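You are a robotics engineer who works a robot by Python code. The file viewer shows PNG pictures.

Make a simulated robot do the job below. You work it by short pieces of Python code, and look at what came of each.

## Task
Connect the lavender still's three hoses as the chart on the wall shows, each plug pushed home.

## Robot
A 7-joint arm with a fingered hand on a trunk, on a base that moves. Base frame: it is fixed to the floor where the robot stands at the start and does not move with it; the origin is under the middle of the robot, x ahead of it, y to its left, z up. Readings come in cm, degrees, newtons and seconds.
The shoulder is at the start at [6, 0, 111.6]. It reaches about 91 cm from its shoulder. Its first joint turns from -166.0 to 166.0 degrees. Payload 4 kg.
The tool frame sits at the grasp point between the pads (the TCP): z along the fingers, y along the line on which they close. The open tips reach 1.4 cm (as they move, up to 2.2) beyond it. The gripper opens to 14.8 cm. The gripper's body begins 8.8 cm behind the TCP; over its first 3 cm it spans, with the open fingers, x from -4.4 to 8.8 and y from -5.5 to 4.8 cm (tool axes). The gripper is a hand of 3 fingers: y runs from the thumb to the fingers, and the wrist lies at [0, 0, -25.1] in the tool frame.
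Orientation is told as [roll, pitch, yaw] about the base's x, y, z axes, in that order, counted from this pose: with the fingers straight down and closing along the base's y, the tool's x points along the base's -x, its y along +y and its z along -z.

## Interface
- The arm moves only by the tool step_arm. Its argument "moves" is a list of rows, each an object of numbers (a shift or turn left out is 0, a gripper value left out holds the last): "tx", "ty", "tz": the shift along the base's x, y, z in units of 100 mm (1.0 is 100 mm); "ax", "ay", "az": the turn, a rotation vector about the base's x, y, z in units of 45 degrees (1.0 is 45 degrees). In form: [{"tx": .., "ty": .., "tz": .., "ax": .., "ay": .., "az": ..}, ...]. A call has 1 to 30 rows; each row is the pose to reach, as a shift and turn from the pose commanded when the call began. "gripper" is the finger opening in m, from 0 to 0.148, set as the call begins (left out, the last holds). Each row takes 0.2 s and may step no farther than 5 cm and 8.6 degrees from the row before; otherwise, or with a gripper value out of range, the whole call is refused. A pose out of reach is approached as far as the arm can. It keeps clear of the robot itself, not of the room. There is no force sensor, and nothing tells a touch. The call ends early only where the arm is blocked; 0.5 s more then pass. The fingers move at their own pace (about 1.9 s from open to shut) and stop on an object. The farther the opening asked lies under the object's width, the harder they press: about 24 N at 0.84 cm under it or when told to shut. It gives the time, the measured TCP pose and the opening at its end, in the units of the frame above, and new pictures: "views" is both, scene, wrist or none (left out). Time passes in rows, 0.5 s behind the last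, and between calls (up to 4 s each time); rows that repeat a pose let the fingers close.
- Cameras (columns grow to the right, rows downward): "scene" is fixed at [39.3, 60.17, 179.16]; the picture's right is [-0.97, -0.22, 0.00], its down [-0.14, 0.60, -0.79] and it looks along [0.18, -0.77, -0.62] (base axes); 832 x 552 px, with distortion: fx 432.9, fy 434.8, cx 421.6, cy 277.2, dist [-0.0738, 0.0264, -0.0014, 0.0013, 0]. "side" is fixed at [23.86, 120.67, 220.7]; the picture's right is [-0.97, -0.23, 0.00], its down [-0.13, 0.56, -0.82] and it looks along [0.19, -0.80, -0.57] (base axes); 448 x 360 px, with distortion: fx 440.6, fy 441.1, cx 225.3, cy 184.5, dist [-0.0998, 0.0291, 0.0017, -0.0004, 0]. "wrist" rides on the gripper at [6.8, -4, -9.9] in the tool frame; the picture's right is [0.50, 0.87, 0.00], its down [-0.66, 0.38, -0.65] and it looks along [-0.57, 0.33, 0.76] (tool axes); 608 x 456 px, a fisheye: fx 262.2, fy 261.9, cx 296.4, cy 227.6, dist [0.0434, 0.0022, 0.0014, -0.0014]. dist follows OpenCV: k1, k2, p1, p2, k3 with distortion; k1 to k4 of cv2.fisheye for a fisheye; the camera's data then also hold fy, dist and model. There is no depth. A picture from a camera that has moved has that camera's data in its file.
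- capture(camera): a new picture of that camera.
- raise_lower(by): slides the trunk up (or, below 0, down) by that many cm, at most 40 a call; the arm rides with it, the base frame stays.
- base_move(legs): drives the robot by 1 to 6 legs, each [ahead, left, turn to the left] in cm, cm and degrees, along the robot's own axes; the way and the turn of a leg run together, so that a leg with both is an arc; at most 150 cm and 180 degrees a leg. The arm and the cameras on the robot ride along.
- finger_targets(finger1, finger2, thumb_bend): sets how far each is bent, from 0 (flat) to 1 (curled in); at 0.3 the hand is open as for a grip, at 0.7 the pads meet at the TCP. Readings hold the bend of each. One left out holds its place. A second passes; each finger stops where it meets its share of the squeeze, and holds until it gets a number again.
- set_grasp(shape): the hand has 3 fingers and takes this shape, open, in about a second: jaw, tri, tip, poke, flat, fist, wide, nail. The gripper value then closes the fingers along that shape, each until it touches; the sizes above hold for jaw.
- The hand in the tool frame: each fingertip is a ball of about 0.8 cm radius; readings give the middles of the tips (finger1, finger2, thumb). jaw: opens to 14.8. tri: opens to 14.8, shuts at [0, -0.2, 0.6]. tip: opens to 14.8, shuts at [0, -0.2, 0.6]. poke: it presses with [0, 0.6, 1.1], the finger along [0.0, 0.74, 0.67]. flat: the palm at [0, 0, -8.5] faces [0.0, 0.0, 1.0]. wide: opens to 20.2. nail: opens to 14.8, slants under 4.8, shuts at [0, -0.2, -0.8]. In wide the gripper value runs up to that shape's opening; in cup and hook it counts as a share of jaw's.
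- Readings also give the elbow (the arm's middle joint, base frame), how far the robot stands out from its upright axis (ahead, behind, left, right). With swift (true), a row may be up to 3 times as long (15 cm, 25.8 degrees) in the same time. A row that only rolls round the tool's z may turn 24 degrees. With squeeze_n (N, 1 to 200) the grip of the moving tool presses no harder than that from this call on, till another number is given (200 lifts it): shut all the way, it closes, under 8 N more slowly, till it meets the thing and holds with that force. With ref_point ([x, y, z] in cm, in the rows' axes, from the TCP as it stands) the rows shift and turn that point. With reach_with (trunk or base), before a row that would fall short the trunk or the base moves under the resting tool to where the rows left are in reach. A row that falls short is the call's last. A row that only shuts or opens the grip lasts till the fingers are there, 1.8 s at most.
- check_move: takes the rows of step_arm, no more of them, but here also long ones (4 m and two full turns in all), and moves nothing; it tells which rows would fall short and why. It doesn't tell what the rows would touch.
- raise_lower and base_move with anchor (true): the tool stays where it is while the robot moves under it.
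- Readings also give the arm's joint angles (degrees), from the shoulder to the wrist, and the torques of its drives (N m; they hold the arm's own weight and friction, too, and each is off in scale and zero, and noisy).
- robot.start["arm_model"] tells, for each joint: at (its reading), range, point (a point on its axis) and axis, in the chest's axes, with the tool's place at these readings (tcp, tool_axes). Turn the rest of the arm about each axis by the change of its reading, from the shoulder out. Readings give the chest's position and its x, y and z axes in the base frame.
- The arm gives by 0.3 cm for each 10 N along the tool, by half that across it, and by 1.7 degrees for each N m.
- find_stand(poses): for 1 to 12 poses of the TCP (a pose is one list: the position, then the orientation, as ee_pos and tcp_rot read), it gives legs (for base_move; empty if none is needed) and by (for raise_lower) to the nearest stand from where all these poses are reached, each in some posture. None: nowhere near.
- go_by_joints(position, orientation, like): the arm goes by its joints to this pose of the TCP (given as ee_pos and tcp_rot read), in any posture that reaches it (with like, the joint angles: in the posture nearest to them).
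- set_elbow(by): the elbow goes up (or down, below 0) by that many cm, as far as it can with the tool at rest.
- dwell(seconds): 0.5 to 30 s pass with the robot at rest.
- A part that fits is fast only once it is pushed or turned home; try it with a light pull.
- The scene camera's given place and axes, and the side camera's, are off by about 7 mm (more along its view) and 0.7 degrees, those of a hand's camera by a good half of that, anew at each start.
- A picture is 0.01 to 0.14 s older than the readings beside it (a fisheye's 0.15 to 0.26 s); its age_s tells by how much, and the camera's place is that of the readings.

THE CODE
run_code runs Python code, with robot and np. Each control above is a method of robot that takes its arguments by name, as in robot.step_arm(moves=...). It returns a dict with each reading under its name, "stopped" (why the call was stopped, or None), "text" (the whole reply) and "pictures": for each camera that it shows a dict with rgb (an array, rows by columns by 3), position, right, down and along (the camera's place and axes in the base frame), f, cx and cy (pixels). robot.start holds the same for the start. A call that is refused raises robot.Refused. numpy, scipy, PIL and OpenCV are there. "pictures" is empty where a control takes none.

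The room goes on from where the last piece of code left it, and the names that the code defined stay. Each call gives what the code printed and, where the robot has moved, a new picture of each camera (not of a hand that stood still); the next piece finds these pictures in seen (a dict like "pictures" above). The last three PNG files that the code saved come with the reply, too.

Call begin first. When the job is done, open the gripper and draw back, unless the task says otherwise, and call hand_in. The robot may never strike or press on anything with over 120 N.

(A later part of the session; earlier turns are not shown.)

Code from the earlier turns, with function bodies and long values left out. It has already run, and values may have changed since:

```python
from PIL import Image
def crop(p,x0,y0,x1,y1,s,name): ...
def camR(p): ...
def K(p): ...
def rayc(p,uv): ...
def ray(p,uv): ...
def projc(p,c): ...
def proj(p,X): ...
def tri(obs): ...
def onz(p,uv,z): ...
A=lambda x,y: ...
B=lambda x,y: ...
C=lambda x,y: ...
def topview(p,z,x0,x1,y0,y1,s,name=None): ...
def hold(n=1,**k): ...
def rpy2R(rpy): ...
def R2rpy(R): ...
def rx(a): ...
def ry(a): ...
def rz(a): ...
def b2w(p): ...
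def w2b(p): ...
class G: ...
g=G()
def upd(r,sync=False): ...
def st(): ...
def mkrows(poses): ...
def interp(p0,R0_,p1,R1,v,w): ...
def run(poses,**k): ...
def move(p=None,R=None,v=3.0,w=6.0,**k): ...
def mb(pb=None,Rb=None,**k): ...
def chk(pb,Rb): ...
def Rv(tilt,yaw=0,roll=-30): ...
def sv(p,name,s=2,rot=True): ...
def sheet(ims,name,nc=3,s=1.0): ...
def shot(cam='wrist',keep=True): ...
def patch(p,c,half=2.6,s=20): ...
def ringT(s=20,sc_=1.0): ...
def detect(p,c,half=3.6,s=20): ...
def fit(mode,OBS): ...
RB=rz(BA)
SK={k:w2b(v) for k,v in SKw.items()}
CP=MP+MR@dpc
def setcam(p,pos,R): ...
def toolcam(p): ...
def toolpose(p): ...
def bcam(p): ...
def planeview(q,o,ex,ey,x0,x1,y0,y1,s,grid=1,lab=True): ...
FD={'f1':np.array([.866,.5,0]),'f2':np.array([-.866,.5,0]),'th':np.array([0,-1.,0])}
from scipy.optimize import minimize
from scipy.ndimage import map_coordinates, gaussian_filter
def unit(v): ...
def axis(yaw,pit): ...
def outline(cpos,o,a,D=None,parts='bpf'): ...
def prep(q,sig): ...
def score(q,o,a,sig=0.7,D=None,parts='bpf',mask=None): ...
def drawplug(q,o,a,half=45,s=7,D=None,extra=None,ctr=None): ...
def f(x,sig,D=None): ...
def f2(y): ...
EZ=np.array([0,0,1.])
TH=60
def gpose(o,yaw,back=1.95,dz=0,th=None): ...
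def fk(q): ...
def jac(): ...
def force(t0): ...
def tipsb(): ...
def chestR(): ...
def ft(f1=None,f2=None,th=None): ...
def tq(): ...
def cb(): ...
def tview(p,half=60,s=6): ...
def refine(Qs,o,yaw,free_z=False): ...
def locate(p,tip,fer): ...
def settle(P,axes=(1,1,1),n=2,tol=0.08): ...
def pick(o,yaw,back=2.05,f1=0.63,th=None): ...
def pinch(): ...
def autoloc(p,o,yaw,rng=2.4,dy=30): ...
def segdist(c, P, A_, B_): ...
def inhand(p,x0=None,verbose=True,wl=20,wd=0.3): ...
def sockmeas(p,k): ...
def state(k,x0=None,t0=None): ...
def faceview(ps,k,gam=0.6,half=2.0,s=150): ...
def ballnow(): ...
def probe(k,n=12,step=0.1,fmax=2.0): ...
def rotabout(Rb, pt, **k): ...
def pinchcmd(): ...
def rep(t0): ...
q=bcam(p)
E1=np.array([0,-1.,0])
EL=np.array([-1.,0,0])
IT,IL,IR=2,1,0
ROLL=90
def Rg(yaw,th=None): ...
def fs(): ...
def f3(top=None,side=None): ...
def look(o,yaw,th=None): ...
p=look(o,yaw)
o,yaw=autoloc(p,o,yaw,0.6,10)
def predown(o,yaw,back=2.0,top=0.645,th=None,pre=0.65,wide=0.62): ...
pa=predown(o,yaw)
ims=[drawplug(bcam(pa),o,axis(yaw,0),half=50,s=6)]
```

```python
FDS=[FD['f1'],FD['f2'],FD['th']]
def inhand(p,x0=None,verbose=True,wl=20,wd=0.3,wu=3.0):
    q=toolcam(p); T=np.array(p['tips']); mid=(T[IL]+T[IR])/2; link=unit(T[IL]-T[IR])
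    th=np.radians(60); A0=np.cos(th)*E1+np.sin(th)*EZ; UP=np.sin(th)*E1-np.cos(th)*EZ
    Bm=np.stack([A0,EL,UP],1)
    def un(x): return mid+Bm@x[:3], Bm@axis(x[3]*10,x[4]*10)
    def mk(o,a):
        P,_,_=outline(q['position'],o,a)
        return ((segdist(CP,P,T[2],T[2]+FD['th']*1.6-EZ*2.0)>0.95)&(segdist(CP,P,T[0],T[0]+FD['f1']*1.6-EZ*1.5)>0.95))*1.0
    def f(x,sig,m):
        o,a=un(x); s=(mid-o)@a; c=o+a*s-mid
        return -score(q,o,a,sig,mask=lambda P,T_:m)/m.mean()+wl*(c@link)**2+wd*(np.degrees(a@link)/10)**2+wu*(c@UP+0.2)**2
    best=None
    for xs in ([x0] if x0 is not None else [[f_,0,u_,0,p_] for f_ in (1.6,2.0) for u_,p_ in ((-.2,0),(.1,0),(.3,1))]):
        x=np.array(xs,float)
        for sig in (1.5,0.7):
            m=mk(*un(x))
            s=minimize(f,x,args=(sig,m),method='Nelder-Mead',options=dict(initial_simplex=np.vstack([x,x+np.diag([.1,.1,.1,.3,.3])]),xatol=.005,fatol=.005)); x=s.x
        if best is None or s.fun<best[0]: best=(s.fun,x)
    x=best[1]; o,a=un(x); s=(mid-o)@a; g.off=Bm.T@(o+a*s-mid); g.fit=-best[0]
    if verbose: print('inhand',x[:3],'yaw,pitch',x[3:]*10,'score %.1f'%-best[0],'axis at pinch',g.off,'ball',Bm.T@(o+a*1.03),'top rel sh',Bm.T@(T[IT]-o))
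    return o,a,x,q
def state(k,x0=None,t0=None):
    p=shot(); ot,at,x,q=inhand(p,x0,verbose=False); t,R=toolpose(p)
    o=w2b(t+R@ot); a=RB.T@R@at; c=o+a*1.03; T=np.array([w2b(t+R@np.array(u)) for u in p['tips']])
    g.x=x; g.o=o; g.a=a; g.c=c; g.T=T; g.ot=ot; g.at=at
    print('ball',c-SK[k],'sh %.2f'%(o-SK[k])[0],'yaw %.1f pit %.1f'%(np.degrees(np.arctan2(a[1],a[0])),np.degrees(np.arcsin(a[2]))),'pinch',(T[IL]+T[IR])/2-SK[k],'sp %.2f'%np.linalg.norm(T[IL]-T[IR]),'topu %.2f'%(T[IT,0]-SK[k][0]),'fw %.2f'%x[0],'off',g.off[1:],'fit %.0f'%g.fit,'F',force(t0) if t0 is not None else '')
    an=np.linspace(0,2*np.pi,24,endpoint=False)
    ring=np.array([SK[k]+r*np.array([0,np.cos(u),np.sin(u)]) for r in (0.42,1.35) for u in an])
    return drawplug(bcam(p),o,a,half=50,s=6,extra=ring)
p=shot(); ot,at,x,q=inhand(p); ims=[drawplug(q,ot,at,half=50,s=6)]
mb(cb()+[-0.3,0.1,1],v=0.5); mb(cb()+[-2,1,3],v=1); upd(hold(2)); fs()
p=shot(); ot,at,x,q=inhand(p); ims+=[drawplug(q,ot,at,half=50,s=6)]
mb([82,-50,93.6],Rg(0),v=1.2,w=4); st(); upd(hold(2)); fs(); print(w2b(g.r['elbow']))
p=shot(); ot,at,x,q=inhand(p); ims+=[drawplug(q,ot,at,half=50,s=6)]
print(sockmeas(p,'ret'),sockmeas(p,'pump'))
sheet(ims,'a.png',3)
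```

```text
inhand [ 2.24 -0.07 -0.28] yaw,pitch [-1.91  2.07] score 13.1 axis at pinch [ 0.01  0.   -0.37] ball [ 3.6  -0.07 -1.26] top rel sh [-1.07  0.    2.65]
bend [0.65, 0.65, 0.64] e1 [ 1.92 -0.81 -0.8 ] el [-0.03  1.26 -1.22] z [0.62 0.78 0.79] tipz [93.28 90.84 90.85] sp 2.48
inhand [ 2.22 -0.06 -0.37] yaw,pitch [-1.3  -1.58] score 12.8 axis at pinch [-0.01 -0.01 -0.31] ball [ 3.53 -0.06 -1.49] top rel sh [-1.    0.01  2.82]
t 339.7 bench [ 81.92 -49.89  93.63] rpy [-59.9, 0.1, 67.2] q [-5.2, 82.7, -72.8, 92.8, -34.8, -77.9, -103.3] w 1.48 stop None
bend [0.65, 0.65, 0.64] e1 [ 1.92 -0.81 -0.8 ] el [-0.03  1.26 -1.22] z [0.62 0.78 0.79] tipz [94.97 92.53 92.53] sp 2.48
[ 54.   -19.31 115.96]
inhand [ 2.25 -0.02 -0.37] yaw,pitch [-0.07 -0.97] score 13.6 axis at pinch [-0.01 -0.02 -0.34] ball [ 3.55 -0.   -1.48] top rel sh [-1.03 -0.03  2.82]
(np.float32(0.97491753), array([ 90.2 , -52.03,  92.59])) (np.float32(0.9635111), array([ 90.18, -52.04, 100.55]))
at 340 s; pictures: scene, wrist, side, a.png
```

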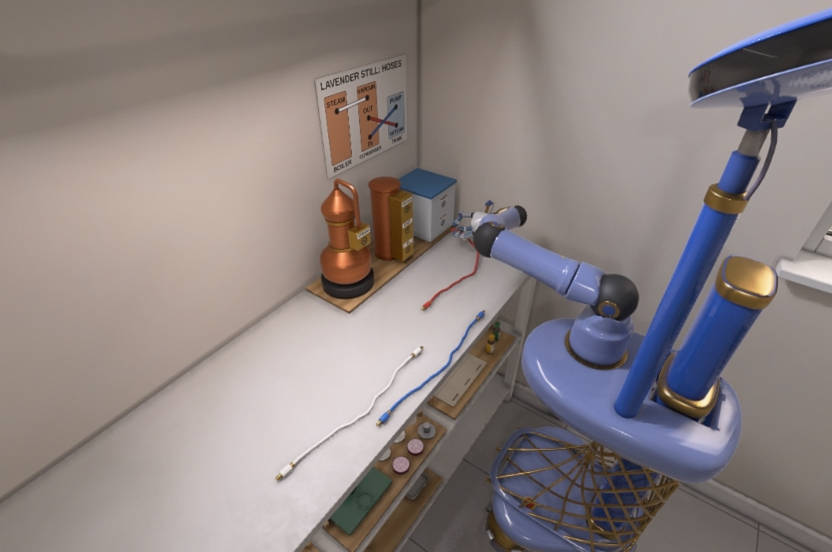

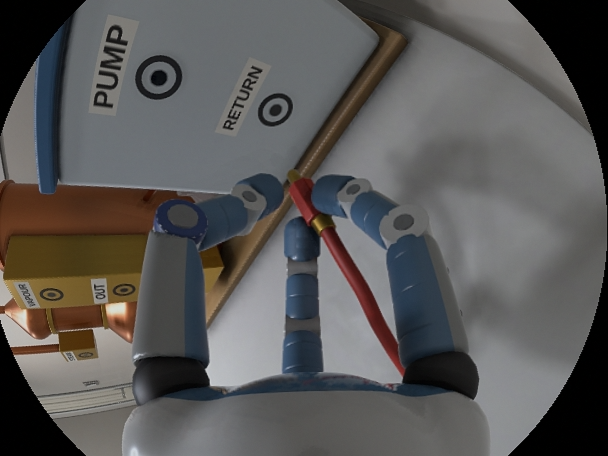

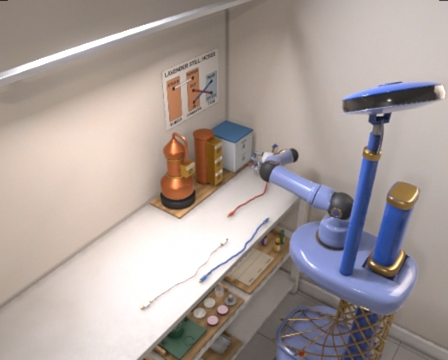

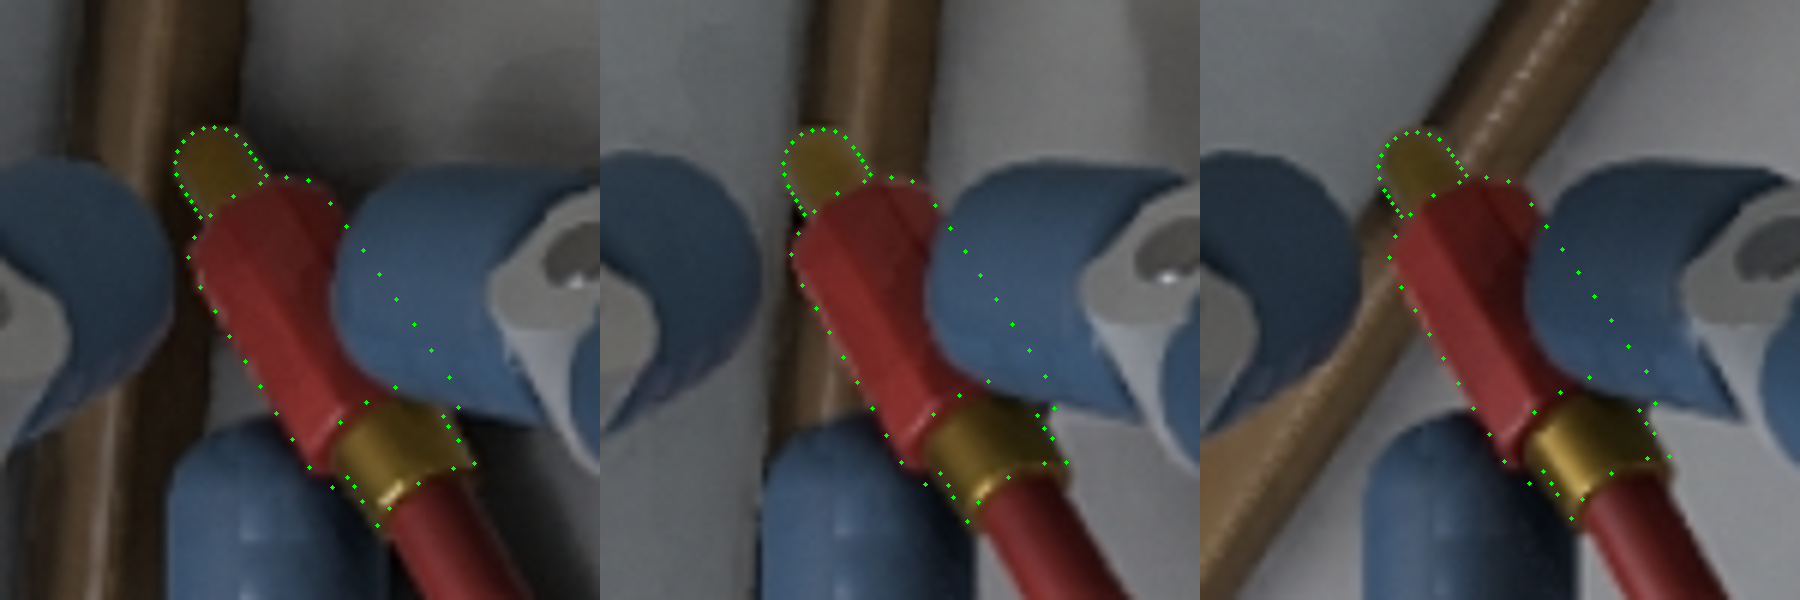

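```python
g.k='ret'; ims=[state('ret',x)]
def aim(k,du,bias=(0,0.03,-0.06),v=0.8,n=1):
    for i in range(n):
        cs=[]
        for j in range(2): cs.append(ballnow()[0])
        mb(cb()+(SK[k]+[du,0,0]+np.array(bias)-np.mean(cs,0)),v=v); upd(hold(1))
    return state(k,g.x)
aim('ret',-2.2); ims=[aim('ret',-1.1,v=0.5)]
mb(cb()+[0.2,0,0]); mb(cb()+[0.2,0,0]); t0=tq()
for i in range(7):
    mb(cb()+[0.2,0,0]); ims.append(state('ret',g.x,t0))
    if force(t0)[0]>5: break
sheet(ims,'a.png',4,0.75)
```

```text
ball [-4.63  2.02 -0.34] sh -5.66 yaw -0.1 pit -0.9 pinch [-7.91  2.05  0.06] sp 2.48 topu -6.69 fw 2.25 off [-0.01 -0.34] fit 15 F 
ball [-2.24  0.01 -0.15] sh -3.27 yaw -0.9 pit -0.8 pinch [-5.52  0.08  0.25] sp 2.48 topu -4.30 fw 2.26 off [-0.01 -0.35] fit 16 F 
ball [-0.98 -0.03 -0.01] sh -2.01 yaw -0.9 pit -0.4 pinch [-4.26  0.03  0.37] sp 2.48 topu -3.04 fw 2.26 off [-0.01 -0.35] fit 14 F 
ball [-0.35 -0.03 -0.06] sh -1.38 yaw -0.5 pit -1.1 pinch [-3.62  0.01  0.35] sp 2.48 topu -2.40 fw 2.24 off [-0.01 -0.35] fit 13 F [ 1.11 -0.77 -1.34]
ball [-0.23 -0.16 -0.05] sh -1.26 yaw -1.1 pit -0.2 pinch [-3.52 -0.08  0.32] sp 2.48 topu -2.30 fw 2.26 off [-0.01 -0.35] fit 13 F [-1.12  0.27 -0.2 ]
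ball [-0.2  -0.02 -0.  ] sh -1.23 yaw -0.9 pit -0.2 pinch [-3.48  0.04  0.35] sp 2.48 topu -2.26 fw 2.25 off [-0.01 -0.35] fit 13 F [-0.22 -0.1   0.05]
ball [-0.02 -0.05  0.06] sh -1.05 yaw -0.7 pit 0.3 pinch [-3.31 -0.    0.38] sp 2.48 topu -2.08 fw 2.25 off [-0.01 -0.34] fit 13 F [ 1.87 -1.41 -1.35]
ball [ 0.15 -0.02 -0.01] sh -0.88 yaw 0.6 pit -0.7 pinch [-3.13 -0.02  0.33] sp 2.53 topu -1.87 fw 2.25 off [-0.04 -0.3 ] fit 13 F [ 2.94 -1.12 -0.87]
ball [ 0.24 -0.05 -0.06] sh -0.79 yaw 0.6 pit -1.0 pinch [-3.   -0.06  0.29] sp 2.55 topu -1.72 fw 2.20 off [-0.03 -0.3 ] fit 13 F [ 4.26 -0.93 -0.99]
ball [ 0.42 -0.12  0.05] sh -0.61 yaw -1.0 pit 1.9 pinch [-2.84 -0.05  0.31] sp 2.55 topu -1.56 fw 2.23 off [-0.01 -0.36] fit 12 F [ 5.26 -1.6  -1.66]
at 348 s; pictures: scene, wrist, side, a.png
```

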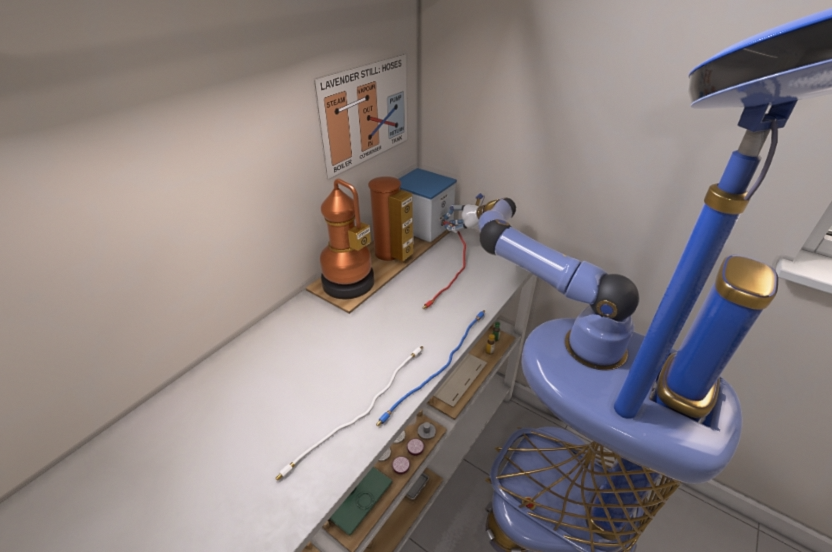

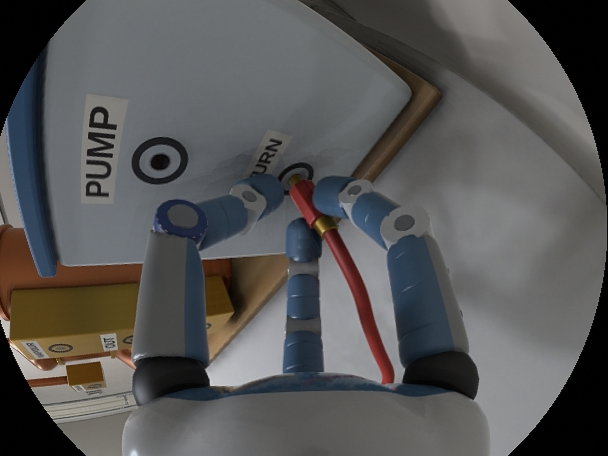

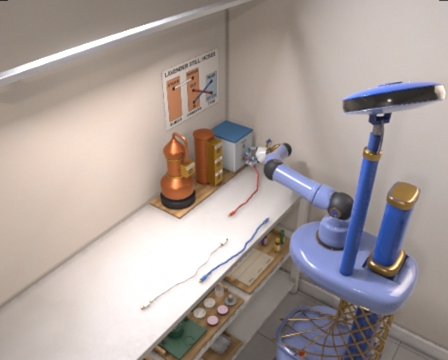

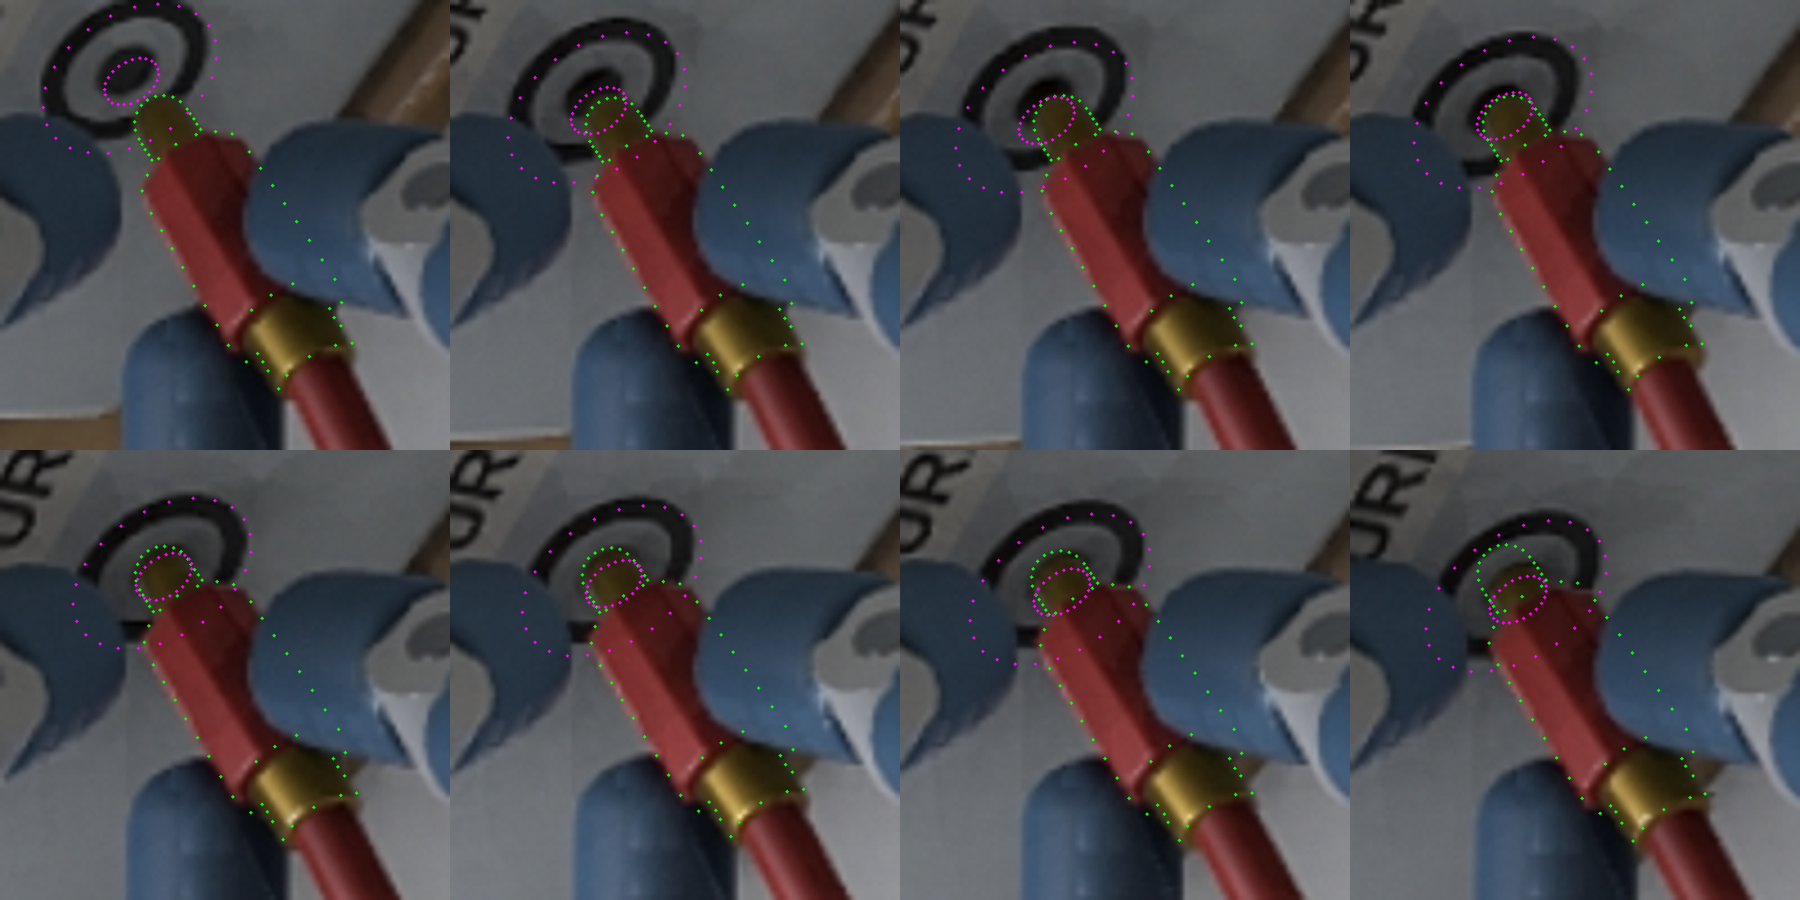

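```python
ims=[]
def rep(t0):
    F=force(t0); p=shot(); T=np.array(p['tips']); sp=np.linalg.norm(T[IL]-T[IR]); t,R=toolpose(p); tb=np.array([w2b(t+R@u) for u in T])
    print('cmd',cb(),'pinch',(tb[IL]+tb[IR])/2-SK[g.k],'topu %.2f'%(tb[IT,0]-SK[g.k][0]),'F',F,'sp %.2f'%sp,'e1',T[:2]@E1,'el',T[:2]@EL,'z',T[:2,2]); return tview(p,45,5),F,sp
for i in range(8):
    mb(cb()+[0.17,0,0]); im,F,sp=rep(t0); ims.append(im)
    if F[0]>14 or sp<2.2: break
sheet(ims,'a.png',4)
```

```text
cmd [ 87.54 -51.98  93.97] pinch [-2.65  0.03  0.34] topu -1.38 F [ 5.18  0.03 -0.36] sp 2.55 e1 [-0.84 -0.92] el [-1.24  1.31] z [0.79 0.76]
cmd [ 87.71 -51.98  93.97] pinch [-2.56  0.03  0.24] topu -1.27 F [ 8.27 -0.75 -1.39] sp 2.54 e1 [-0.84 -0.99] el [-1.24  1.3 ] z [0.79 0.78]
cmd [ 87.88 -51.98  93.97] pinch [-2.5  -0.12  0.25] topu -1.17 F [10.31 -0.21 -2.02] sp 2.64 e1 [-1.   -0.99] el [-1.34  1.3 ] z [0.79 0.78]
cmd [ 88.05 -51.98  93.97] pinch [-2.53 -0.13  0.19] topu -1.17 F [11.44 -0.72 -1.52] sp 2.62 e1 [-1.   -1.03] el [-1.34  1.28] z [0.79 0.76]
cmd [ 88.22 -51.98  93.97] pinch [-2.47  0.    0.27] topu -1.10 F [13.48 -0.41 -1.53] sp 2.53 e1 [-0.99 -1.03] el [-1.25  1.28] z [0.75 0.76]
cmd [ 88.39 -51.98  93.97] pinch [-2.3  -0.1   0.19] topu -0.92 F [14.87 -1.21 -2.09] sp 2.57 e1 [-1.08 -1.03] el [-1.29  1.28] z [0.79 0.76]
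at 351 s; pictures: scene, wrist, side, a.png
```

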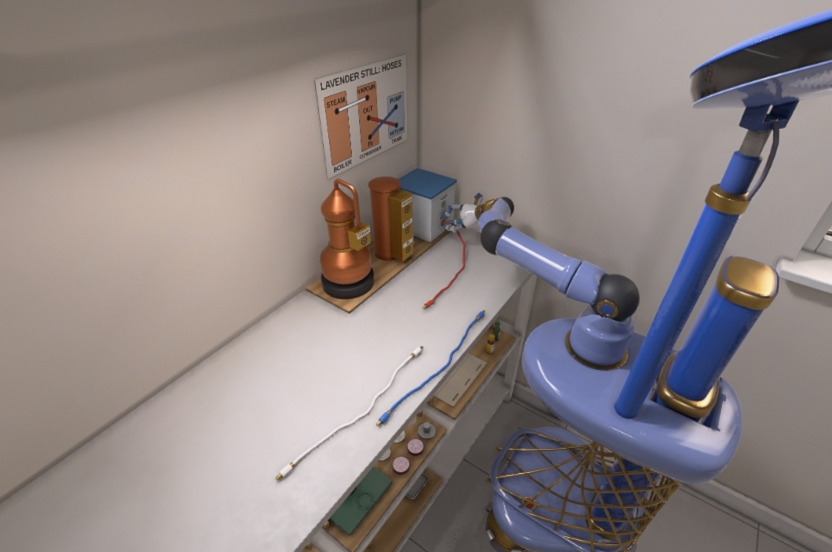

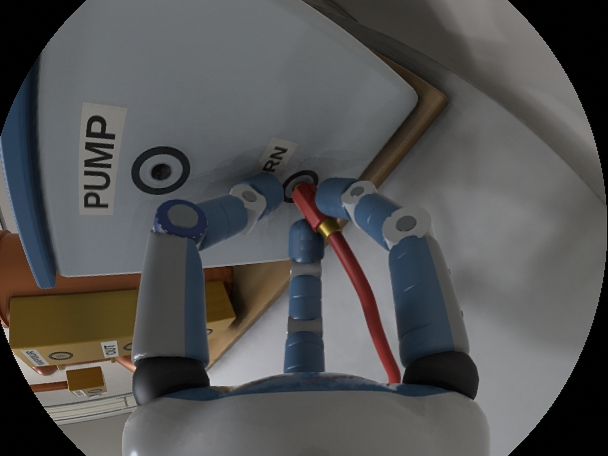

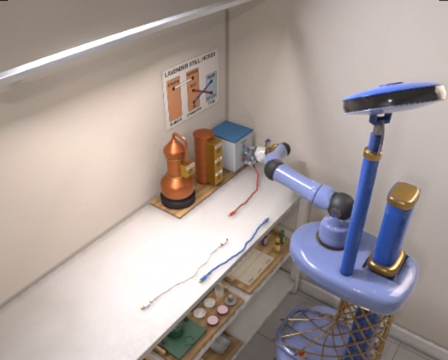

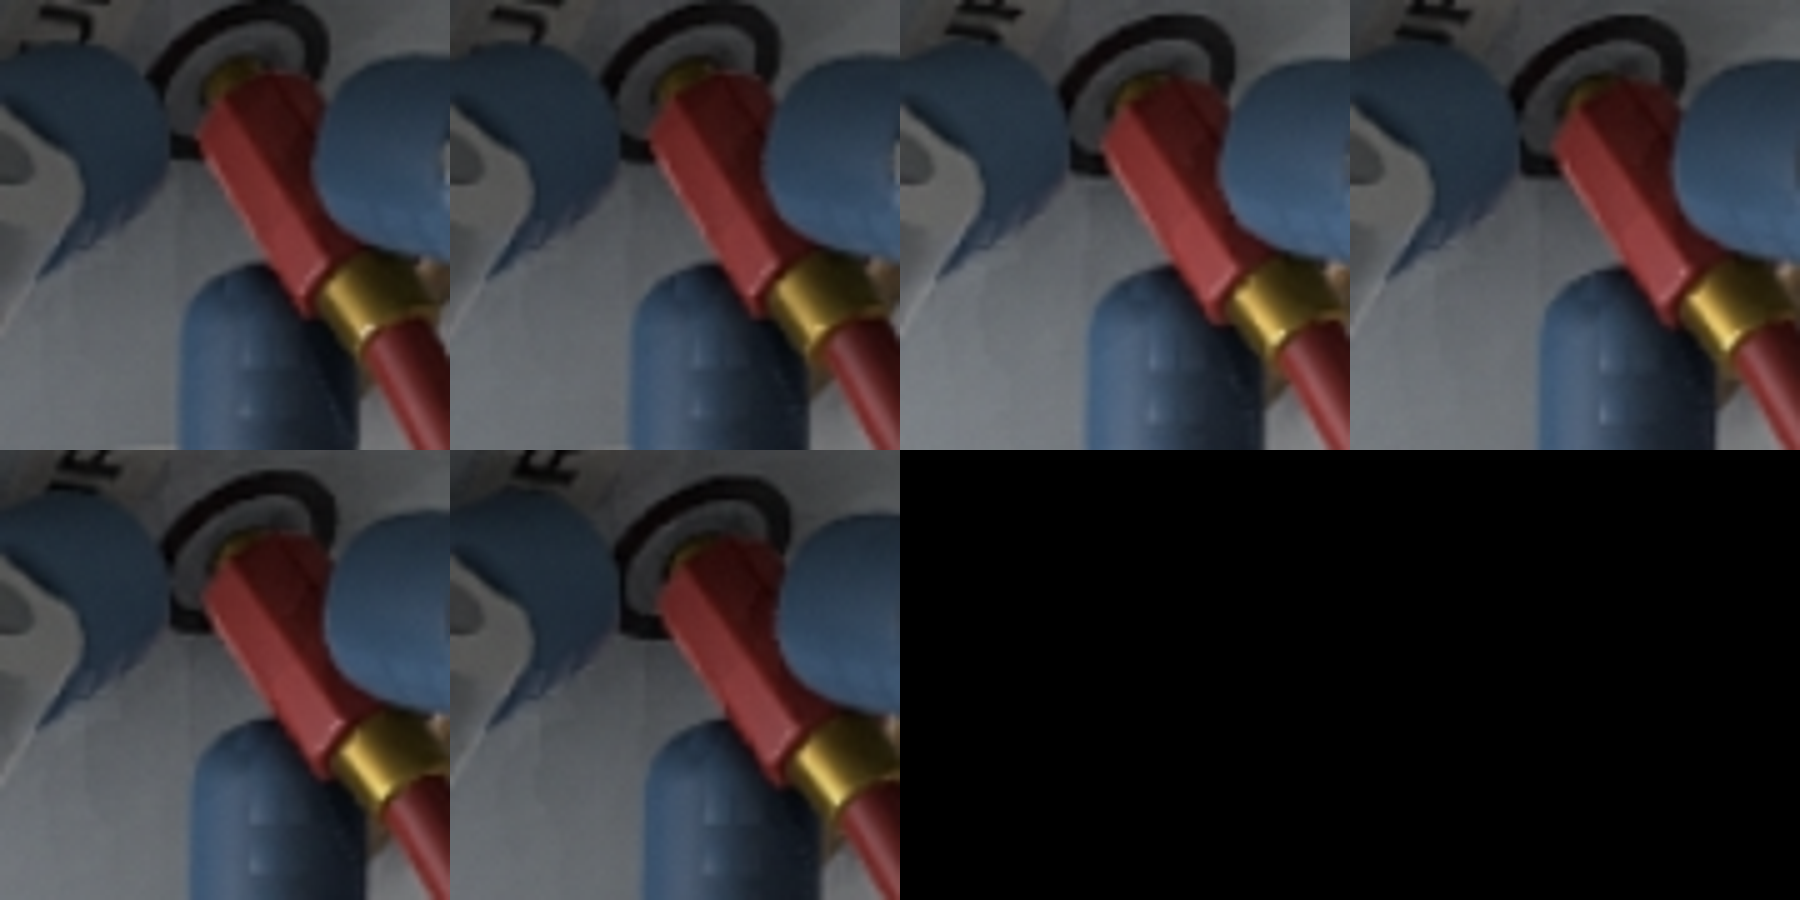

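```python
ims=[]
for d in ([0,0,0.15],[0,0.12,0.05],[0,-0.12,0.05],[-0.4,0,-0.1],[-0.4,0,-0.1],[-0.2,0,0]):
    mb(cb()+d); im,F,sp=rep(t0); ims.append(im)
sheet(ims,'a.png',3)
```

```text
cmd [ 88.39 -51.98  94.12] pinch [-2.2  -0.09  0.23] topu -0.82 F [13.66 -1.33 -0.78] sp 2.51 e1 [-1.07 -1.19] el [-1.22  1.29] z [0.84 0.82]
cmd [ 88.39 -51.86  94.17] pinch [-2.12 -0.07  0.3 ] topu -0.75 F [14.78 -1.23 -0.75] sp 2.51 e1 [-1.07 -1.19] el [-1.22  1.29] z [0.84 0.82]
cmd [ 88.39 -51.98  94.22] pinch [-2.2  -0.04  0.26] topu -0.75 F [13.82 -1.73  0.26] sp 2.47 e1 [-1.19 -1.32] el [-1.17  1.3 ] z [0.78 0.85]
cmd [ 87.99 -51.98  94.12] pinch [-2.29  0.03  0.36] topu -0.84 F [ 7.39  0.15 -0.82] sp 2.53 e1 [-1.11 -1.22] el [-1.21  1.32] z [0.81 0.7 ]
cmd [ 87.59 -51.98  94.02] pinch [-2.32 -0.1   0.32] topu -1.01 F [ 0.84  1.25 -0.83] sp 2.43 e1 [-0.95 -1.11] el [-1.27  1.15] z [0.83 0.82]
cmd [ 87.39 -51.98  94.02] pinch [-2.36  0.09  0.37] topu -1.05 F [-3.34  0.95  0.02] sp 2.43 e1 [-0.9  -0.99] el [-1.23  1.2 ] z [0.78 0.76]
at 353 s; pictures: scene, wrist, side, a.png
```

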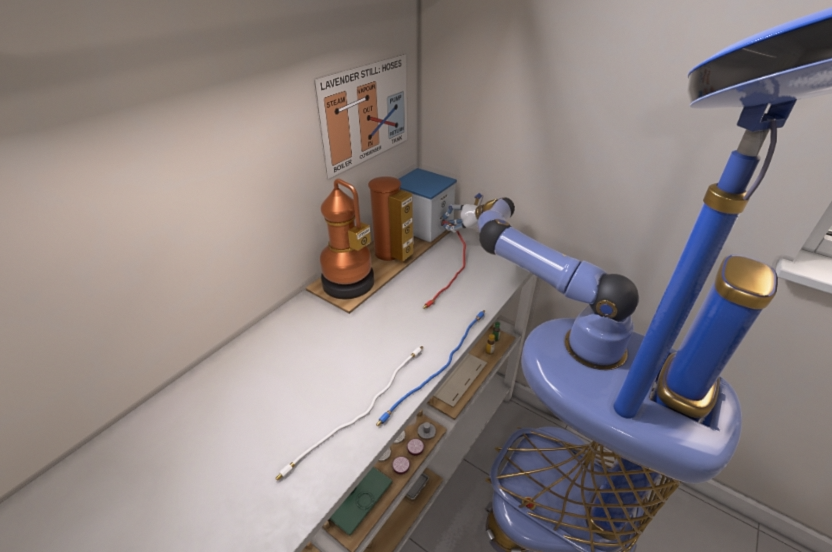

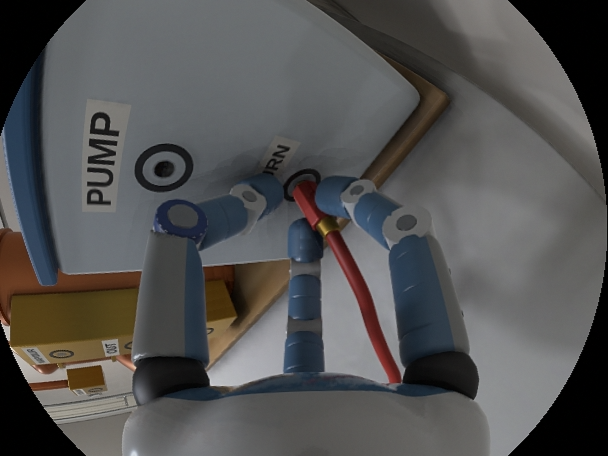

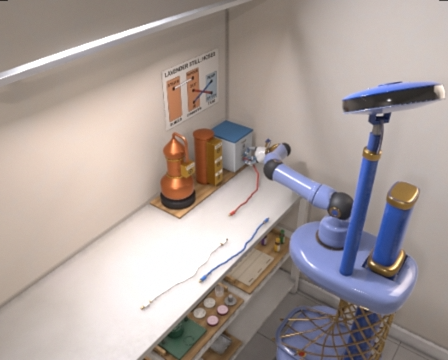

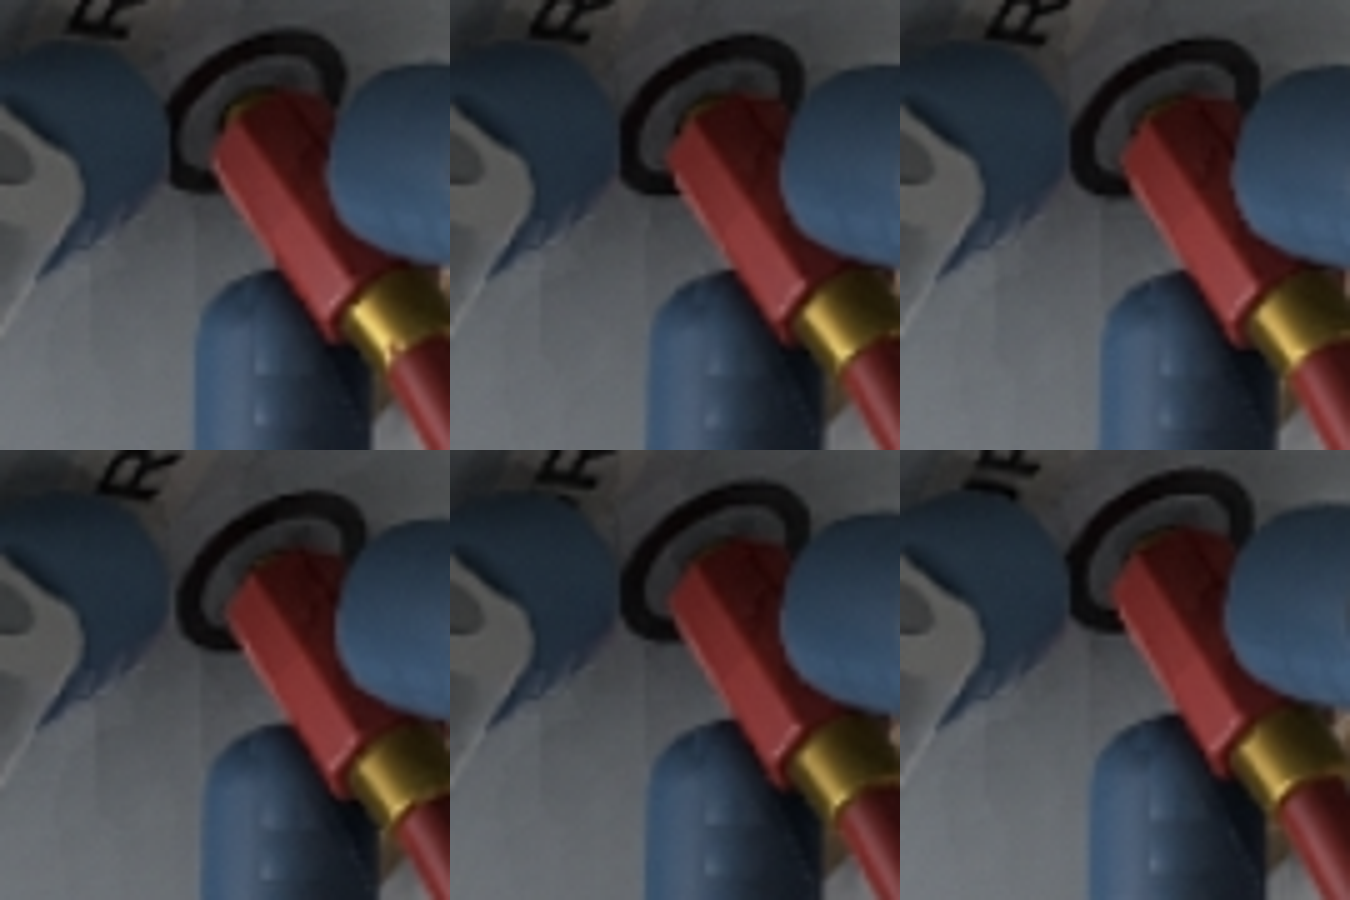

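```python
mb(cb()+[0.17,0,0]); rep(t0)
f3(None,0.62); fs(); upd(hold(2))
def gapfit(p,k,g0=0.3,verbose=True):
    q=bcam(p); an=np.linspace(0,2*np.pi,60,endpoint=False); ch=prep(q,0.7); gr=(ch[0]+ch[1])/2
    T=np.array(p['tips']); t,R=toolpose(p); TB=[w2b(t+R@u) for u in T]; KB=[w2b(t+R@(u+FDS[i]*1.6-EZ*1.7)) for i,u in enumerate(T)]
    def vis(P,plug=True):
        m=np.ones(len(P),bool)
        for a_,b_ in zip(TB,KB): m&=segdist(q['position'],P,a_,b_)>1.05
        if plug: m&=segdist(q['position'],P,SK[k]-[0.2,0,0],SK[k]-[3.2,0,0])>0.98
        return m
    U=np.c_[0*an,np.cos(an),np.sin(an)]; m=vis(SK[k]+U*1.17)
    def val(P): uv=proj(q,P); return map_coordinates(gr,[uv[:,1],uv[:,0]],order=1)
    def fr(d):
        c=SK[k]+[0,d[0],d[1]]
        return -np.mean((val(c+U*0.88)+val(c+U*1.46)-val(c+U*1.08)-val(c+U*1.26))[m])
    ds=[(fr((a,b)),a,b) for a in np.arange(-.4,.41,.1) for b in np.arange(-.4,.41,.1)]; d=np.array(min(ds)[1:])
    d=minimize(fr,d,method='Nelder-Mead',options=dict(initial_simplex=np.vstack([d,d+np.eye(2)*.05]),xatol=.003)).x
    c=SK[k]+[0,d[0],d[1]]
    def un(x): a=axis(x[1]*10,x[2]*10); return c-a*x[0],a
    def f(x,sig):
        o,a=un(x); return -score(q,o,a,sig,parts='bf',mask=lambda P,T_:mm)/mm.mean()+2*(x[1]**2+x[2]**2)
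    best=None
    for gg in (0.0,0.3,0.6):
        x=np.array([gg,0,0.]); mm=vis(outline(q['position'],*un(x),parts='bf')[0],False)*1.0
        for sig in (1.2,0.7):
            s=minimize(f,x,args=(sig,),method='Nelder-Mead',options=dict(initial_simplex=np.vstack([x,x+np.diag([.1,.2,.2])]),xatol=.005,fatol=.005)); x=s.x
        if best is None or s.fun<best[0]: best=(s.fun,x)
    x=best[1]; o,a=un(x); g.gap=x[0]; g.o=o; g.a=a
    if verbose: print(k,'gap %.2f'%x[0],'yaw,pit',x[1:]*10,'ring off',d,'n',m.sum(),'score %.1f'%-best[0])
    return drawplug(q,o,a,half=50,s=6,extra=np.vstack([c+U[::3]*1.0,c+U[::3]*1.35]))
ims=[gapfit(shot(),'ret')]
mb(cb()+[-1.3,0,-0.3],v=0.5); upd(hold(2)); p=shot(); ims.append(gapfit(p,'ret')); ims.append(faceview([p],'ret'))
sheet(ims,'a.png',3); fs()
```

```text
cmd [ 87.56 -51.98  94.02] pinch [-2.39 -0.01  0.33] topu -1.08 F [-0.56  0.03  1.08] sp 2.43 e1 [-0.9  -0.99] el [-1.23  1.2 ] z [0.78 0.76]
bend [0.62, 0.62, 0.64] e1 [ 1.92 -1.14 -1.22] el [-0.03  1.89 -1.86] z [0.62 0.58 0.62] tipz [95.54 92.91 92.82] sp 3.75
ret gap 0.29 yaw,pit [0.58 0.4 ] ring off [-0.11  0.21] n 29 score 12.6
ret gap 0.33 yaw,pit [0.08 0.24] ring off [-0.02 -0.03] n 30 score 13.8
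bend [0.62, 0.62, 0.64] e1 [ 1.92 -1.2  -1.22] el [-0.03  1.99 -1.86] z [0.62 0.7  0.62] tipz [95.06 92.32 92.34] sp 3.85
at 357 s; pictures: scene, wrist, side, a.png
```

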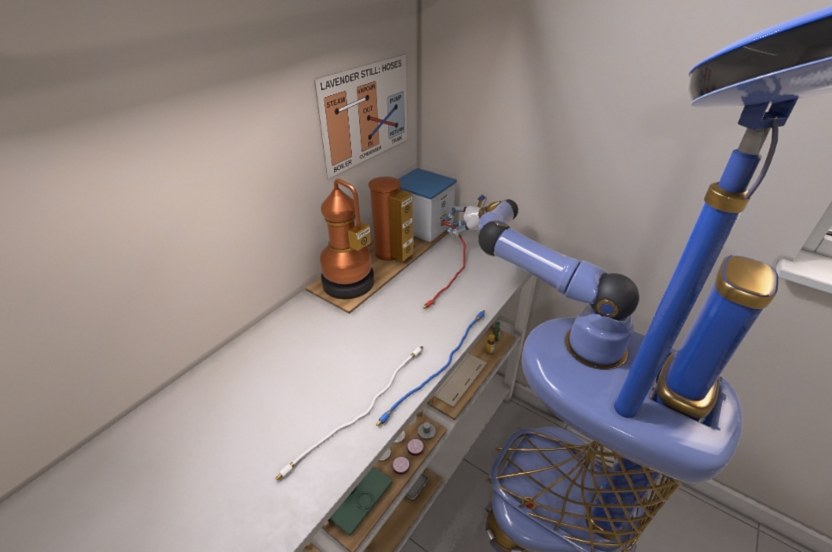

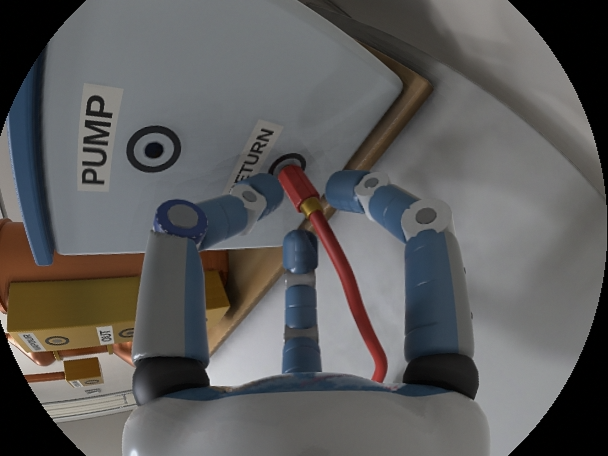

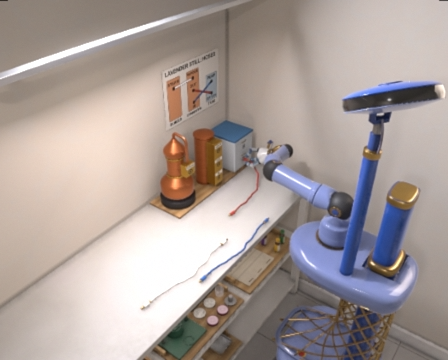

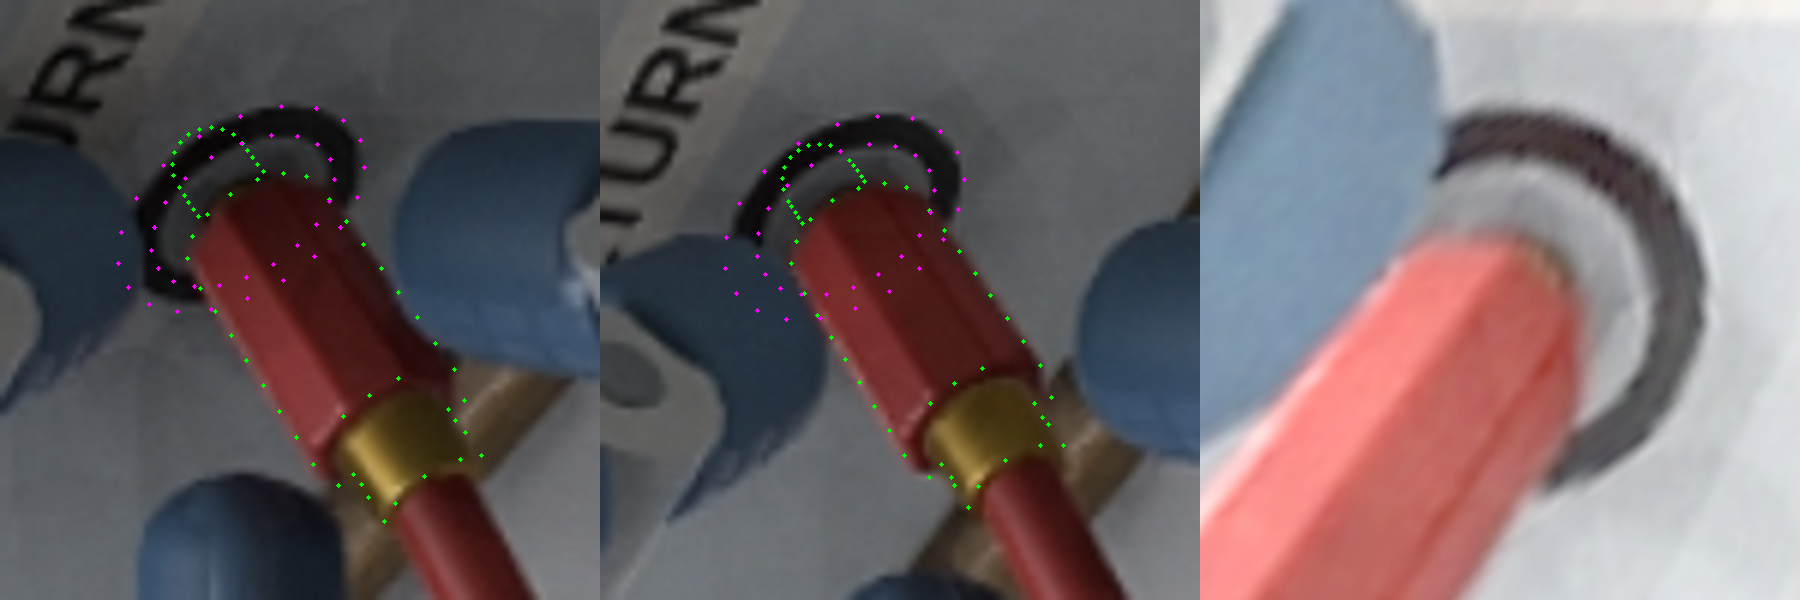

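```python
def shoulder_grip(k,gap,th=60,Rb=None):
    R=Rg(0,th) if Rb is None else Rb
    pc=-0.68*E1+0.7*EZ
    P=SK[k]+[-(gap+2.6+0.85),0,0]-R@pc
    mb(P,R,v=0.6); settle(P,n=2,tol=0.06)
    f3(None,0.695); fs()
shoulder_grip('ret',0.31); ims=[]
mb(cb()+[0.05,0,0]); t0=tq(); ims.append(rep(t0)[0])
for i in range(11):
    mb(cb()+[0.2,0,0.03]); im,F,sp=rep(t0); ims.append(im)
    if F[0]>22 or sp>3.0: break
sheet(ims,'a.png',4)
```

```text
bend [0.67, 0.68, 0.64] e1 [ 1.92 -0.37 -0.42] el [-0.03  1.18 -1.12] z [0.62 0.65 0.72] tipz [94.75 92.76 92.69] sp 2.30
cmd [ 86.32 -51.88  93.48] pinch [-3.67 -0.09  0.18] topu -2.52 F [0. 0. 0.] sp 2.10 e1 [-0.42 -0.54] el [-1.12  0.98] z [0.72 0.67]
cmd [ 86.52 -51.88  93.51] pinch [-3.71  0.04  0.21] topu -2.46 F [ 2.97 -1.42 -4.06] sp 2.29 e1 [-0.73 -0.68] el [-1.05  1.24] z [0.69 0.71]
cmd [ 86.72 -51.88  93.54] pinch [-3.5  -0.    0.22] topu -2.27 F [ 6.59 -1.82 -3.09] sp 2.29 e1 [-0.63 -0.58] el [-1.17  1.12] z [0.67 0.68]
cmd [ 86.92 -51.88  93.57] pinch [-3.52 -0.06  0.31] topu -2.27 F [ 9.85 -2.83 -0.17] sp 2.21 e1 [-0.51 -0.44] el [-1.09  1.12] z [0.57 0.59]
cmd [ 87.12 -51.88  93.6 ] pinch [-3.42 -0.08  0.27] topu -2.11 F [ 9.36 -2.25 -3.61] sp 2.27 e1 [-0.71 -0.83] el [-1.12  1.15] z [0.65 0.71]
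cmd [ 87.32 -51.88  93.63] pinch [-3.38 -0.13  0.29] topu -2.10 F [13.92 -3.37 -3.15] sp 2.20 e1 [-0.71 -0.7 ] el [-1.12  1.08] z [0.65 0.72]
cmd [ 87.52 -51.88  93.66] pinch [-3.08 -0.1   0.33] topu -1.80 F [12.85 -2.65 -3.68] sp 2.20 e1 [-0.71 -0.7 ] el [-1.12  1.08] z [0.65 0.72]
cmd [ 87.72 -51.88  93.69] pinch [-3.09 -0.15  0.4 ] topu -1.82 F [14.93 -3.    0.81] sp 2.23 e1 [-0.46 -0.58] el [-1.08  1.15] z [0.61 0.56]
cmd [ 87.92 -51.88  93.72] pinch [-2.99 -0.16  0.47] topu -1.78 F [18.15 -3.7  -1.45] sp 2.21 e1 [-0.46 -0.49] el [-1.08  1.13] z [0.61 0.65]
cmd [ 88.12 -51.88  93.75] pinch [-2.77  0.06  0.17] topu -1.48 F [14.57 -1.88 -2.77] sp 2.35 e1 [-0.91 -1.02] el [-1.08  1.27] z [0.85 0.79]
cmd [ 88.32 -51.88  93.78] pinch [-2.76 -0.08  0.26] topu -1.57 F [25.82 -4.79 -2.42] sp 2.26 e1 [-0.67 -0.86] el [-1.    1.25] z [0.81 0.87]
at 367 s; pictures: scene, wrist, side, a.png
```

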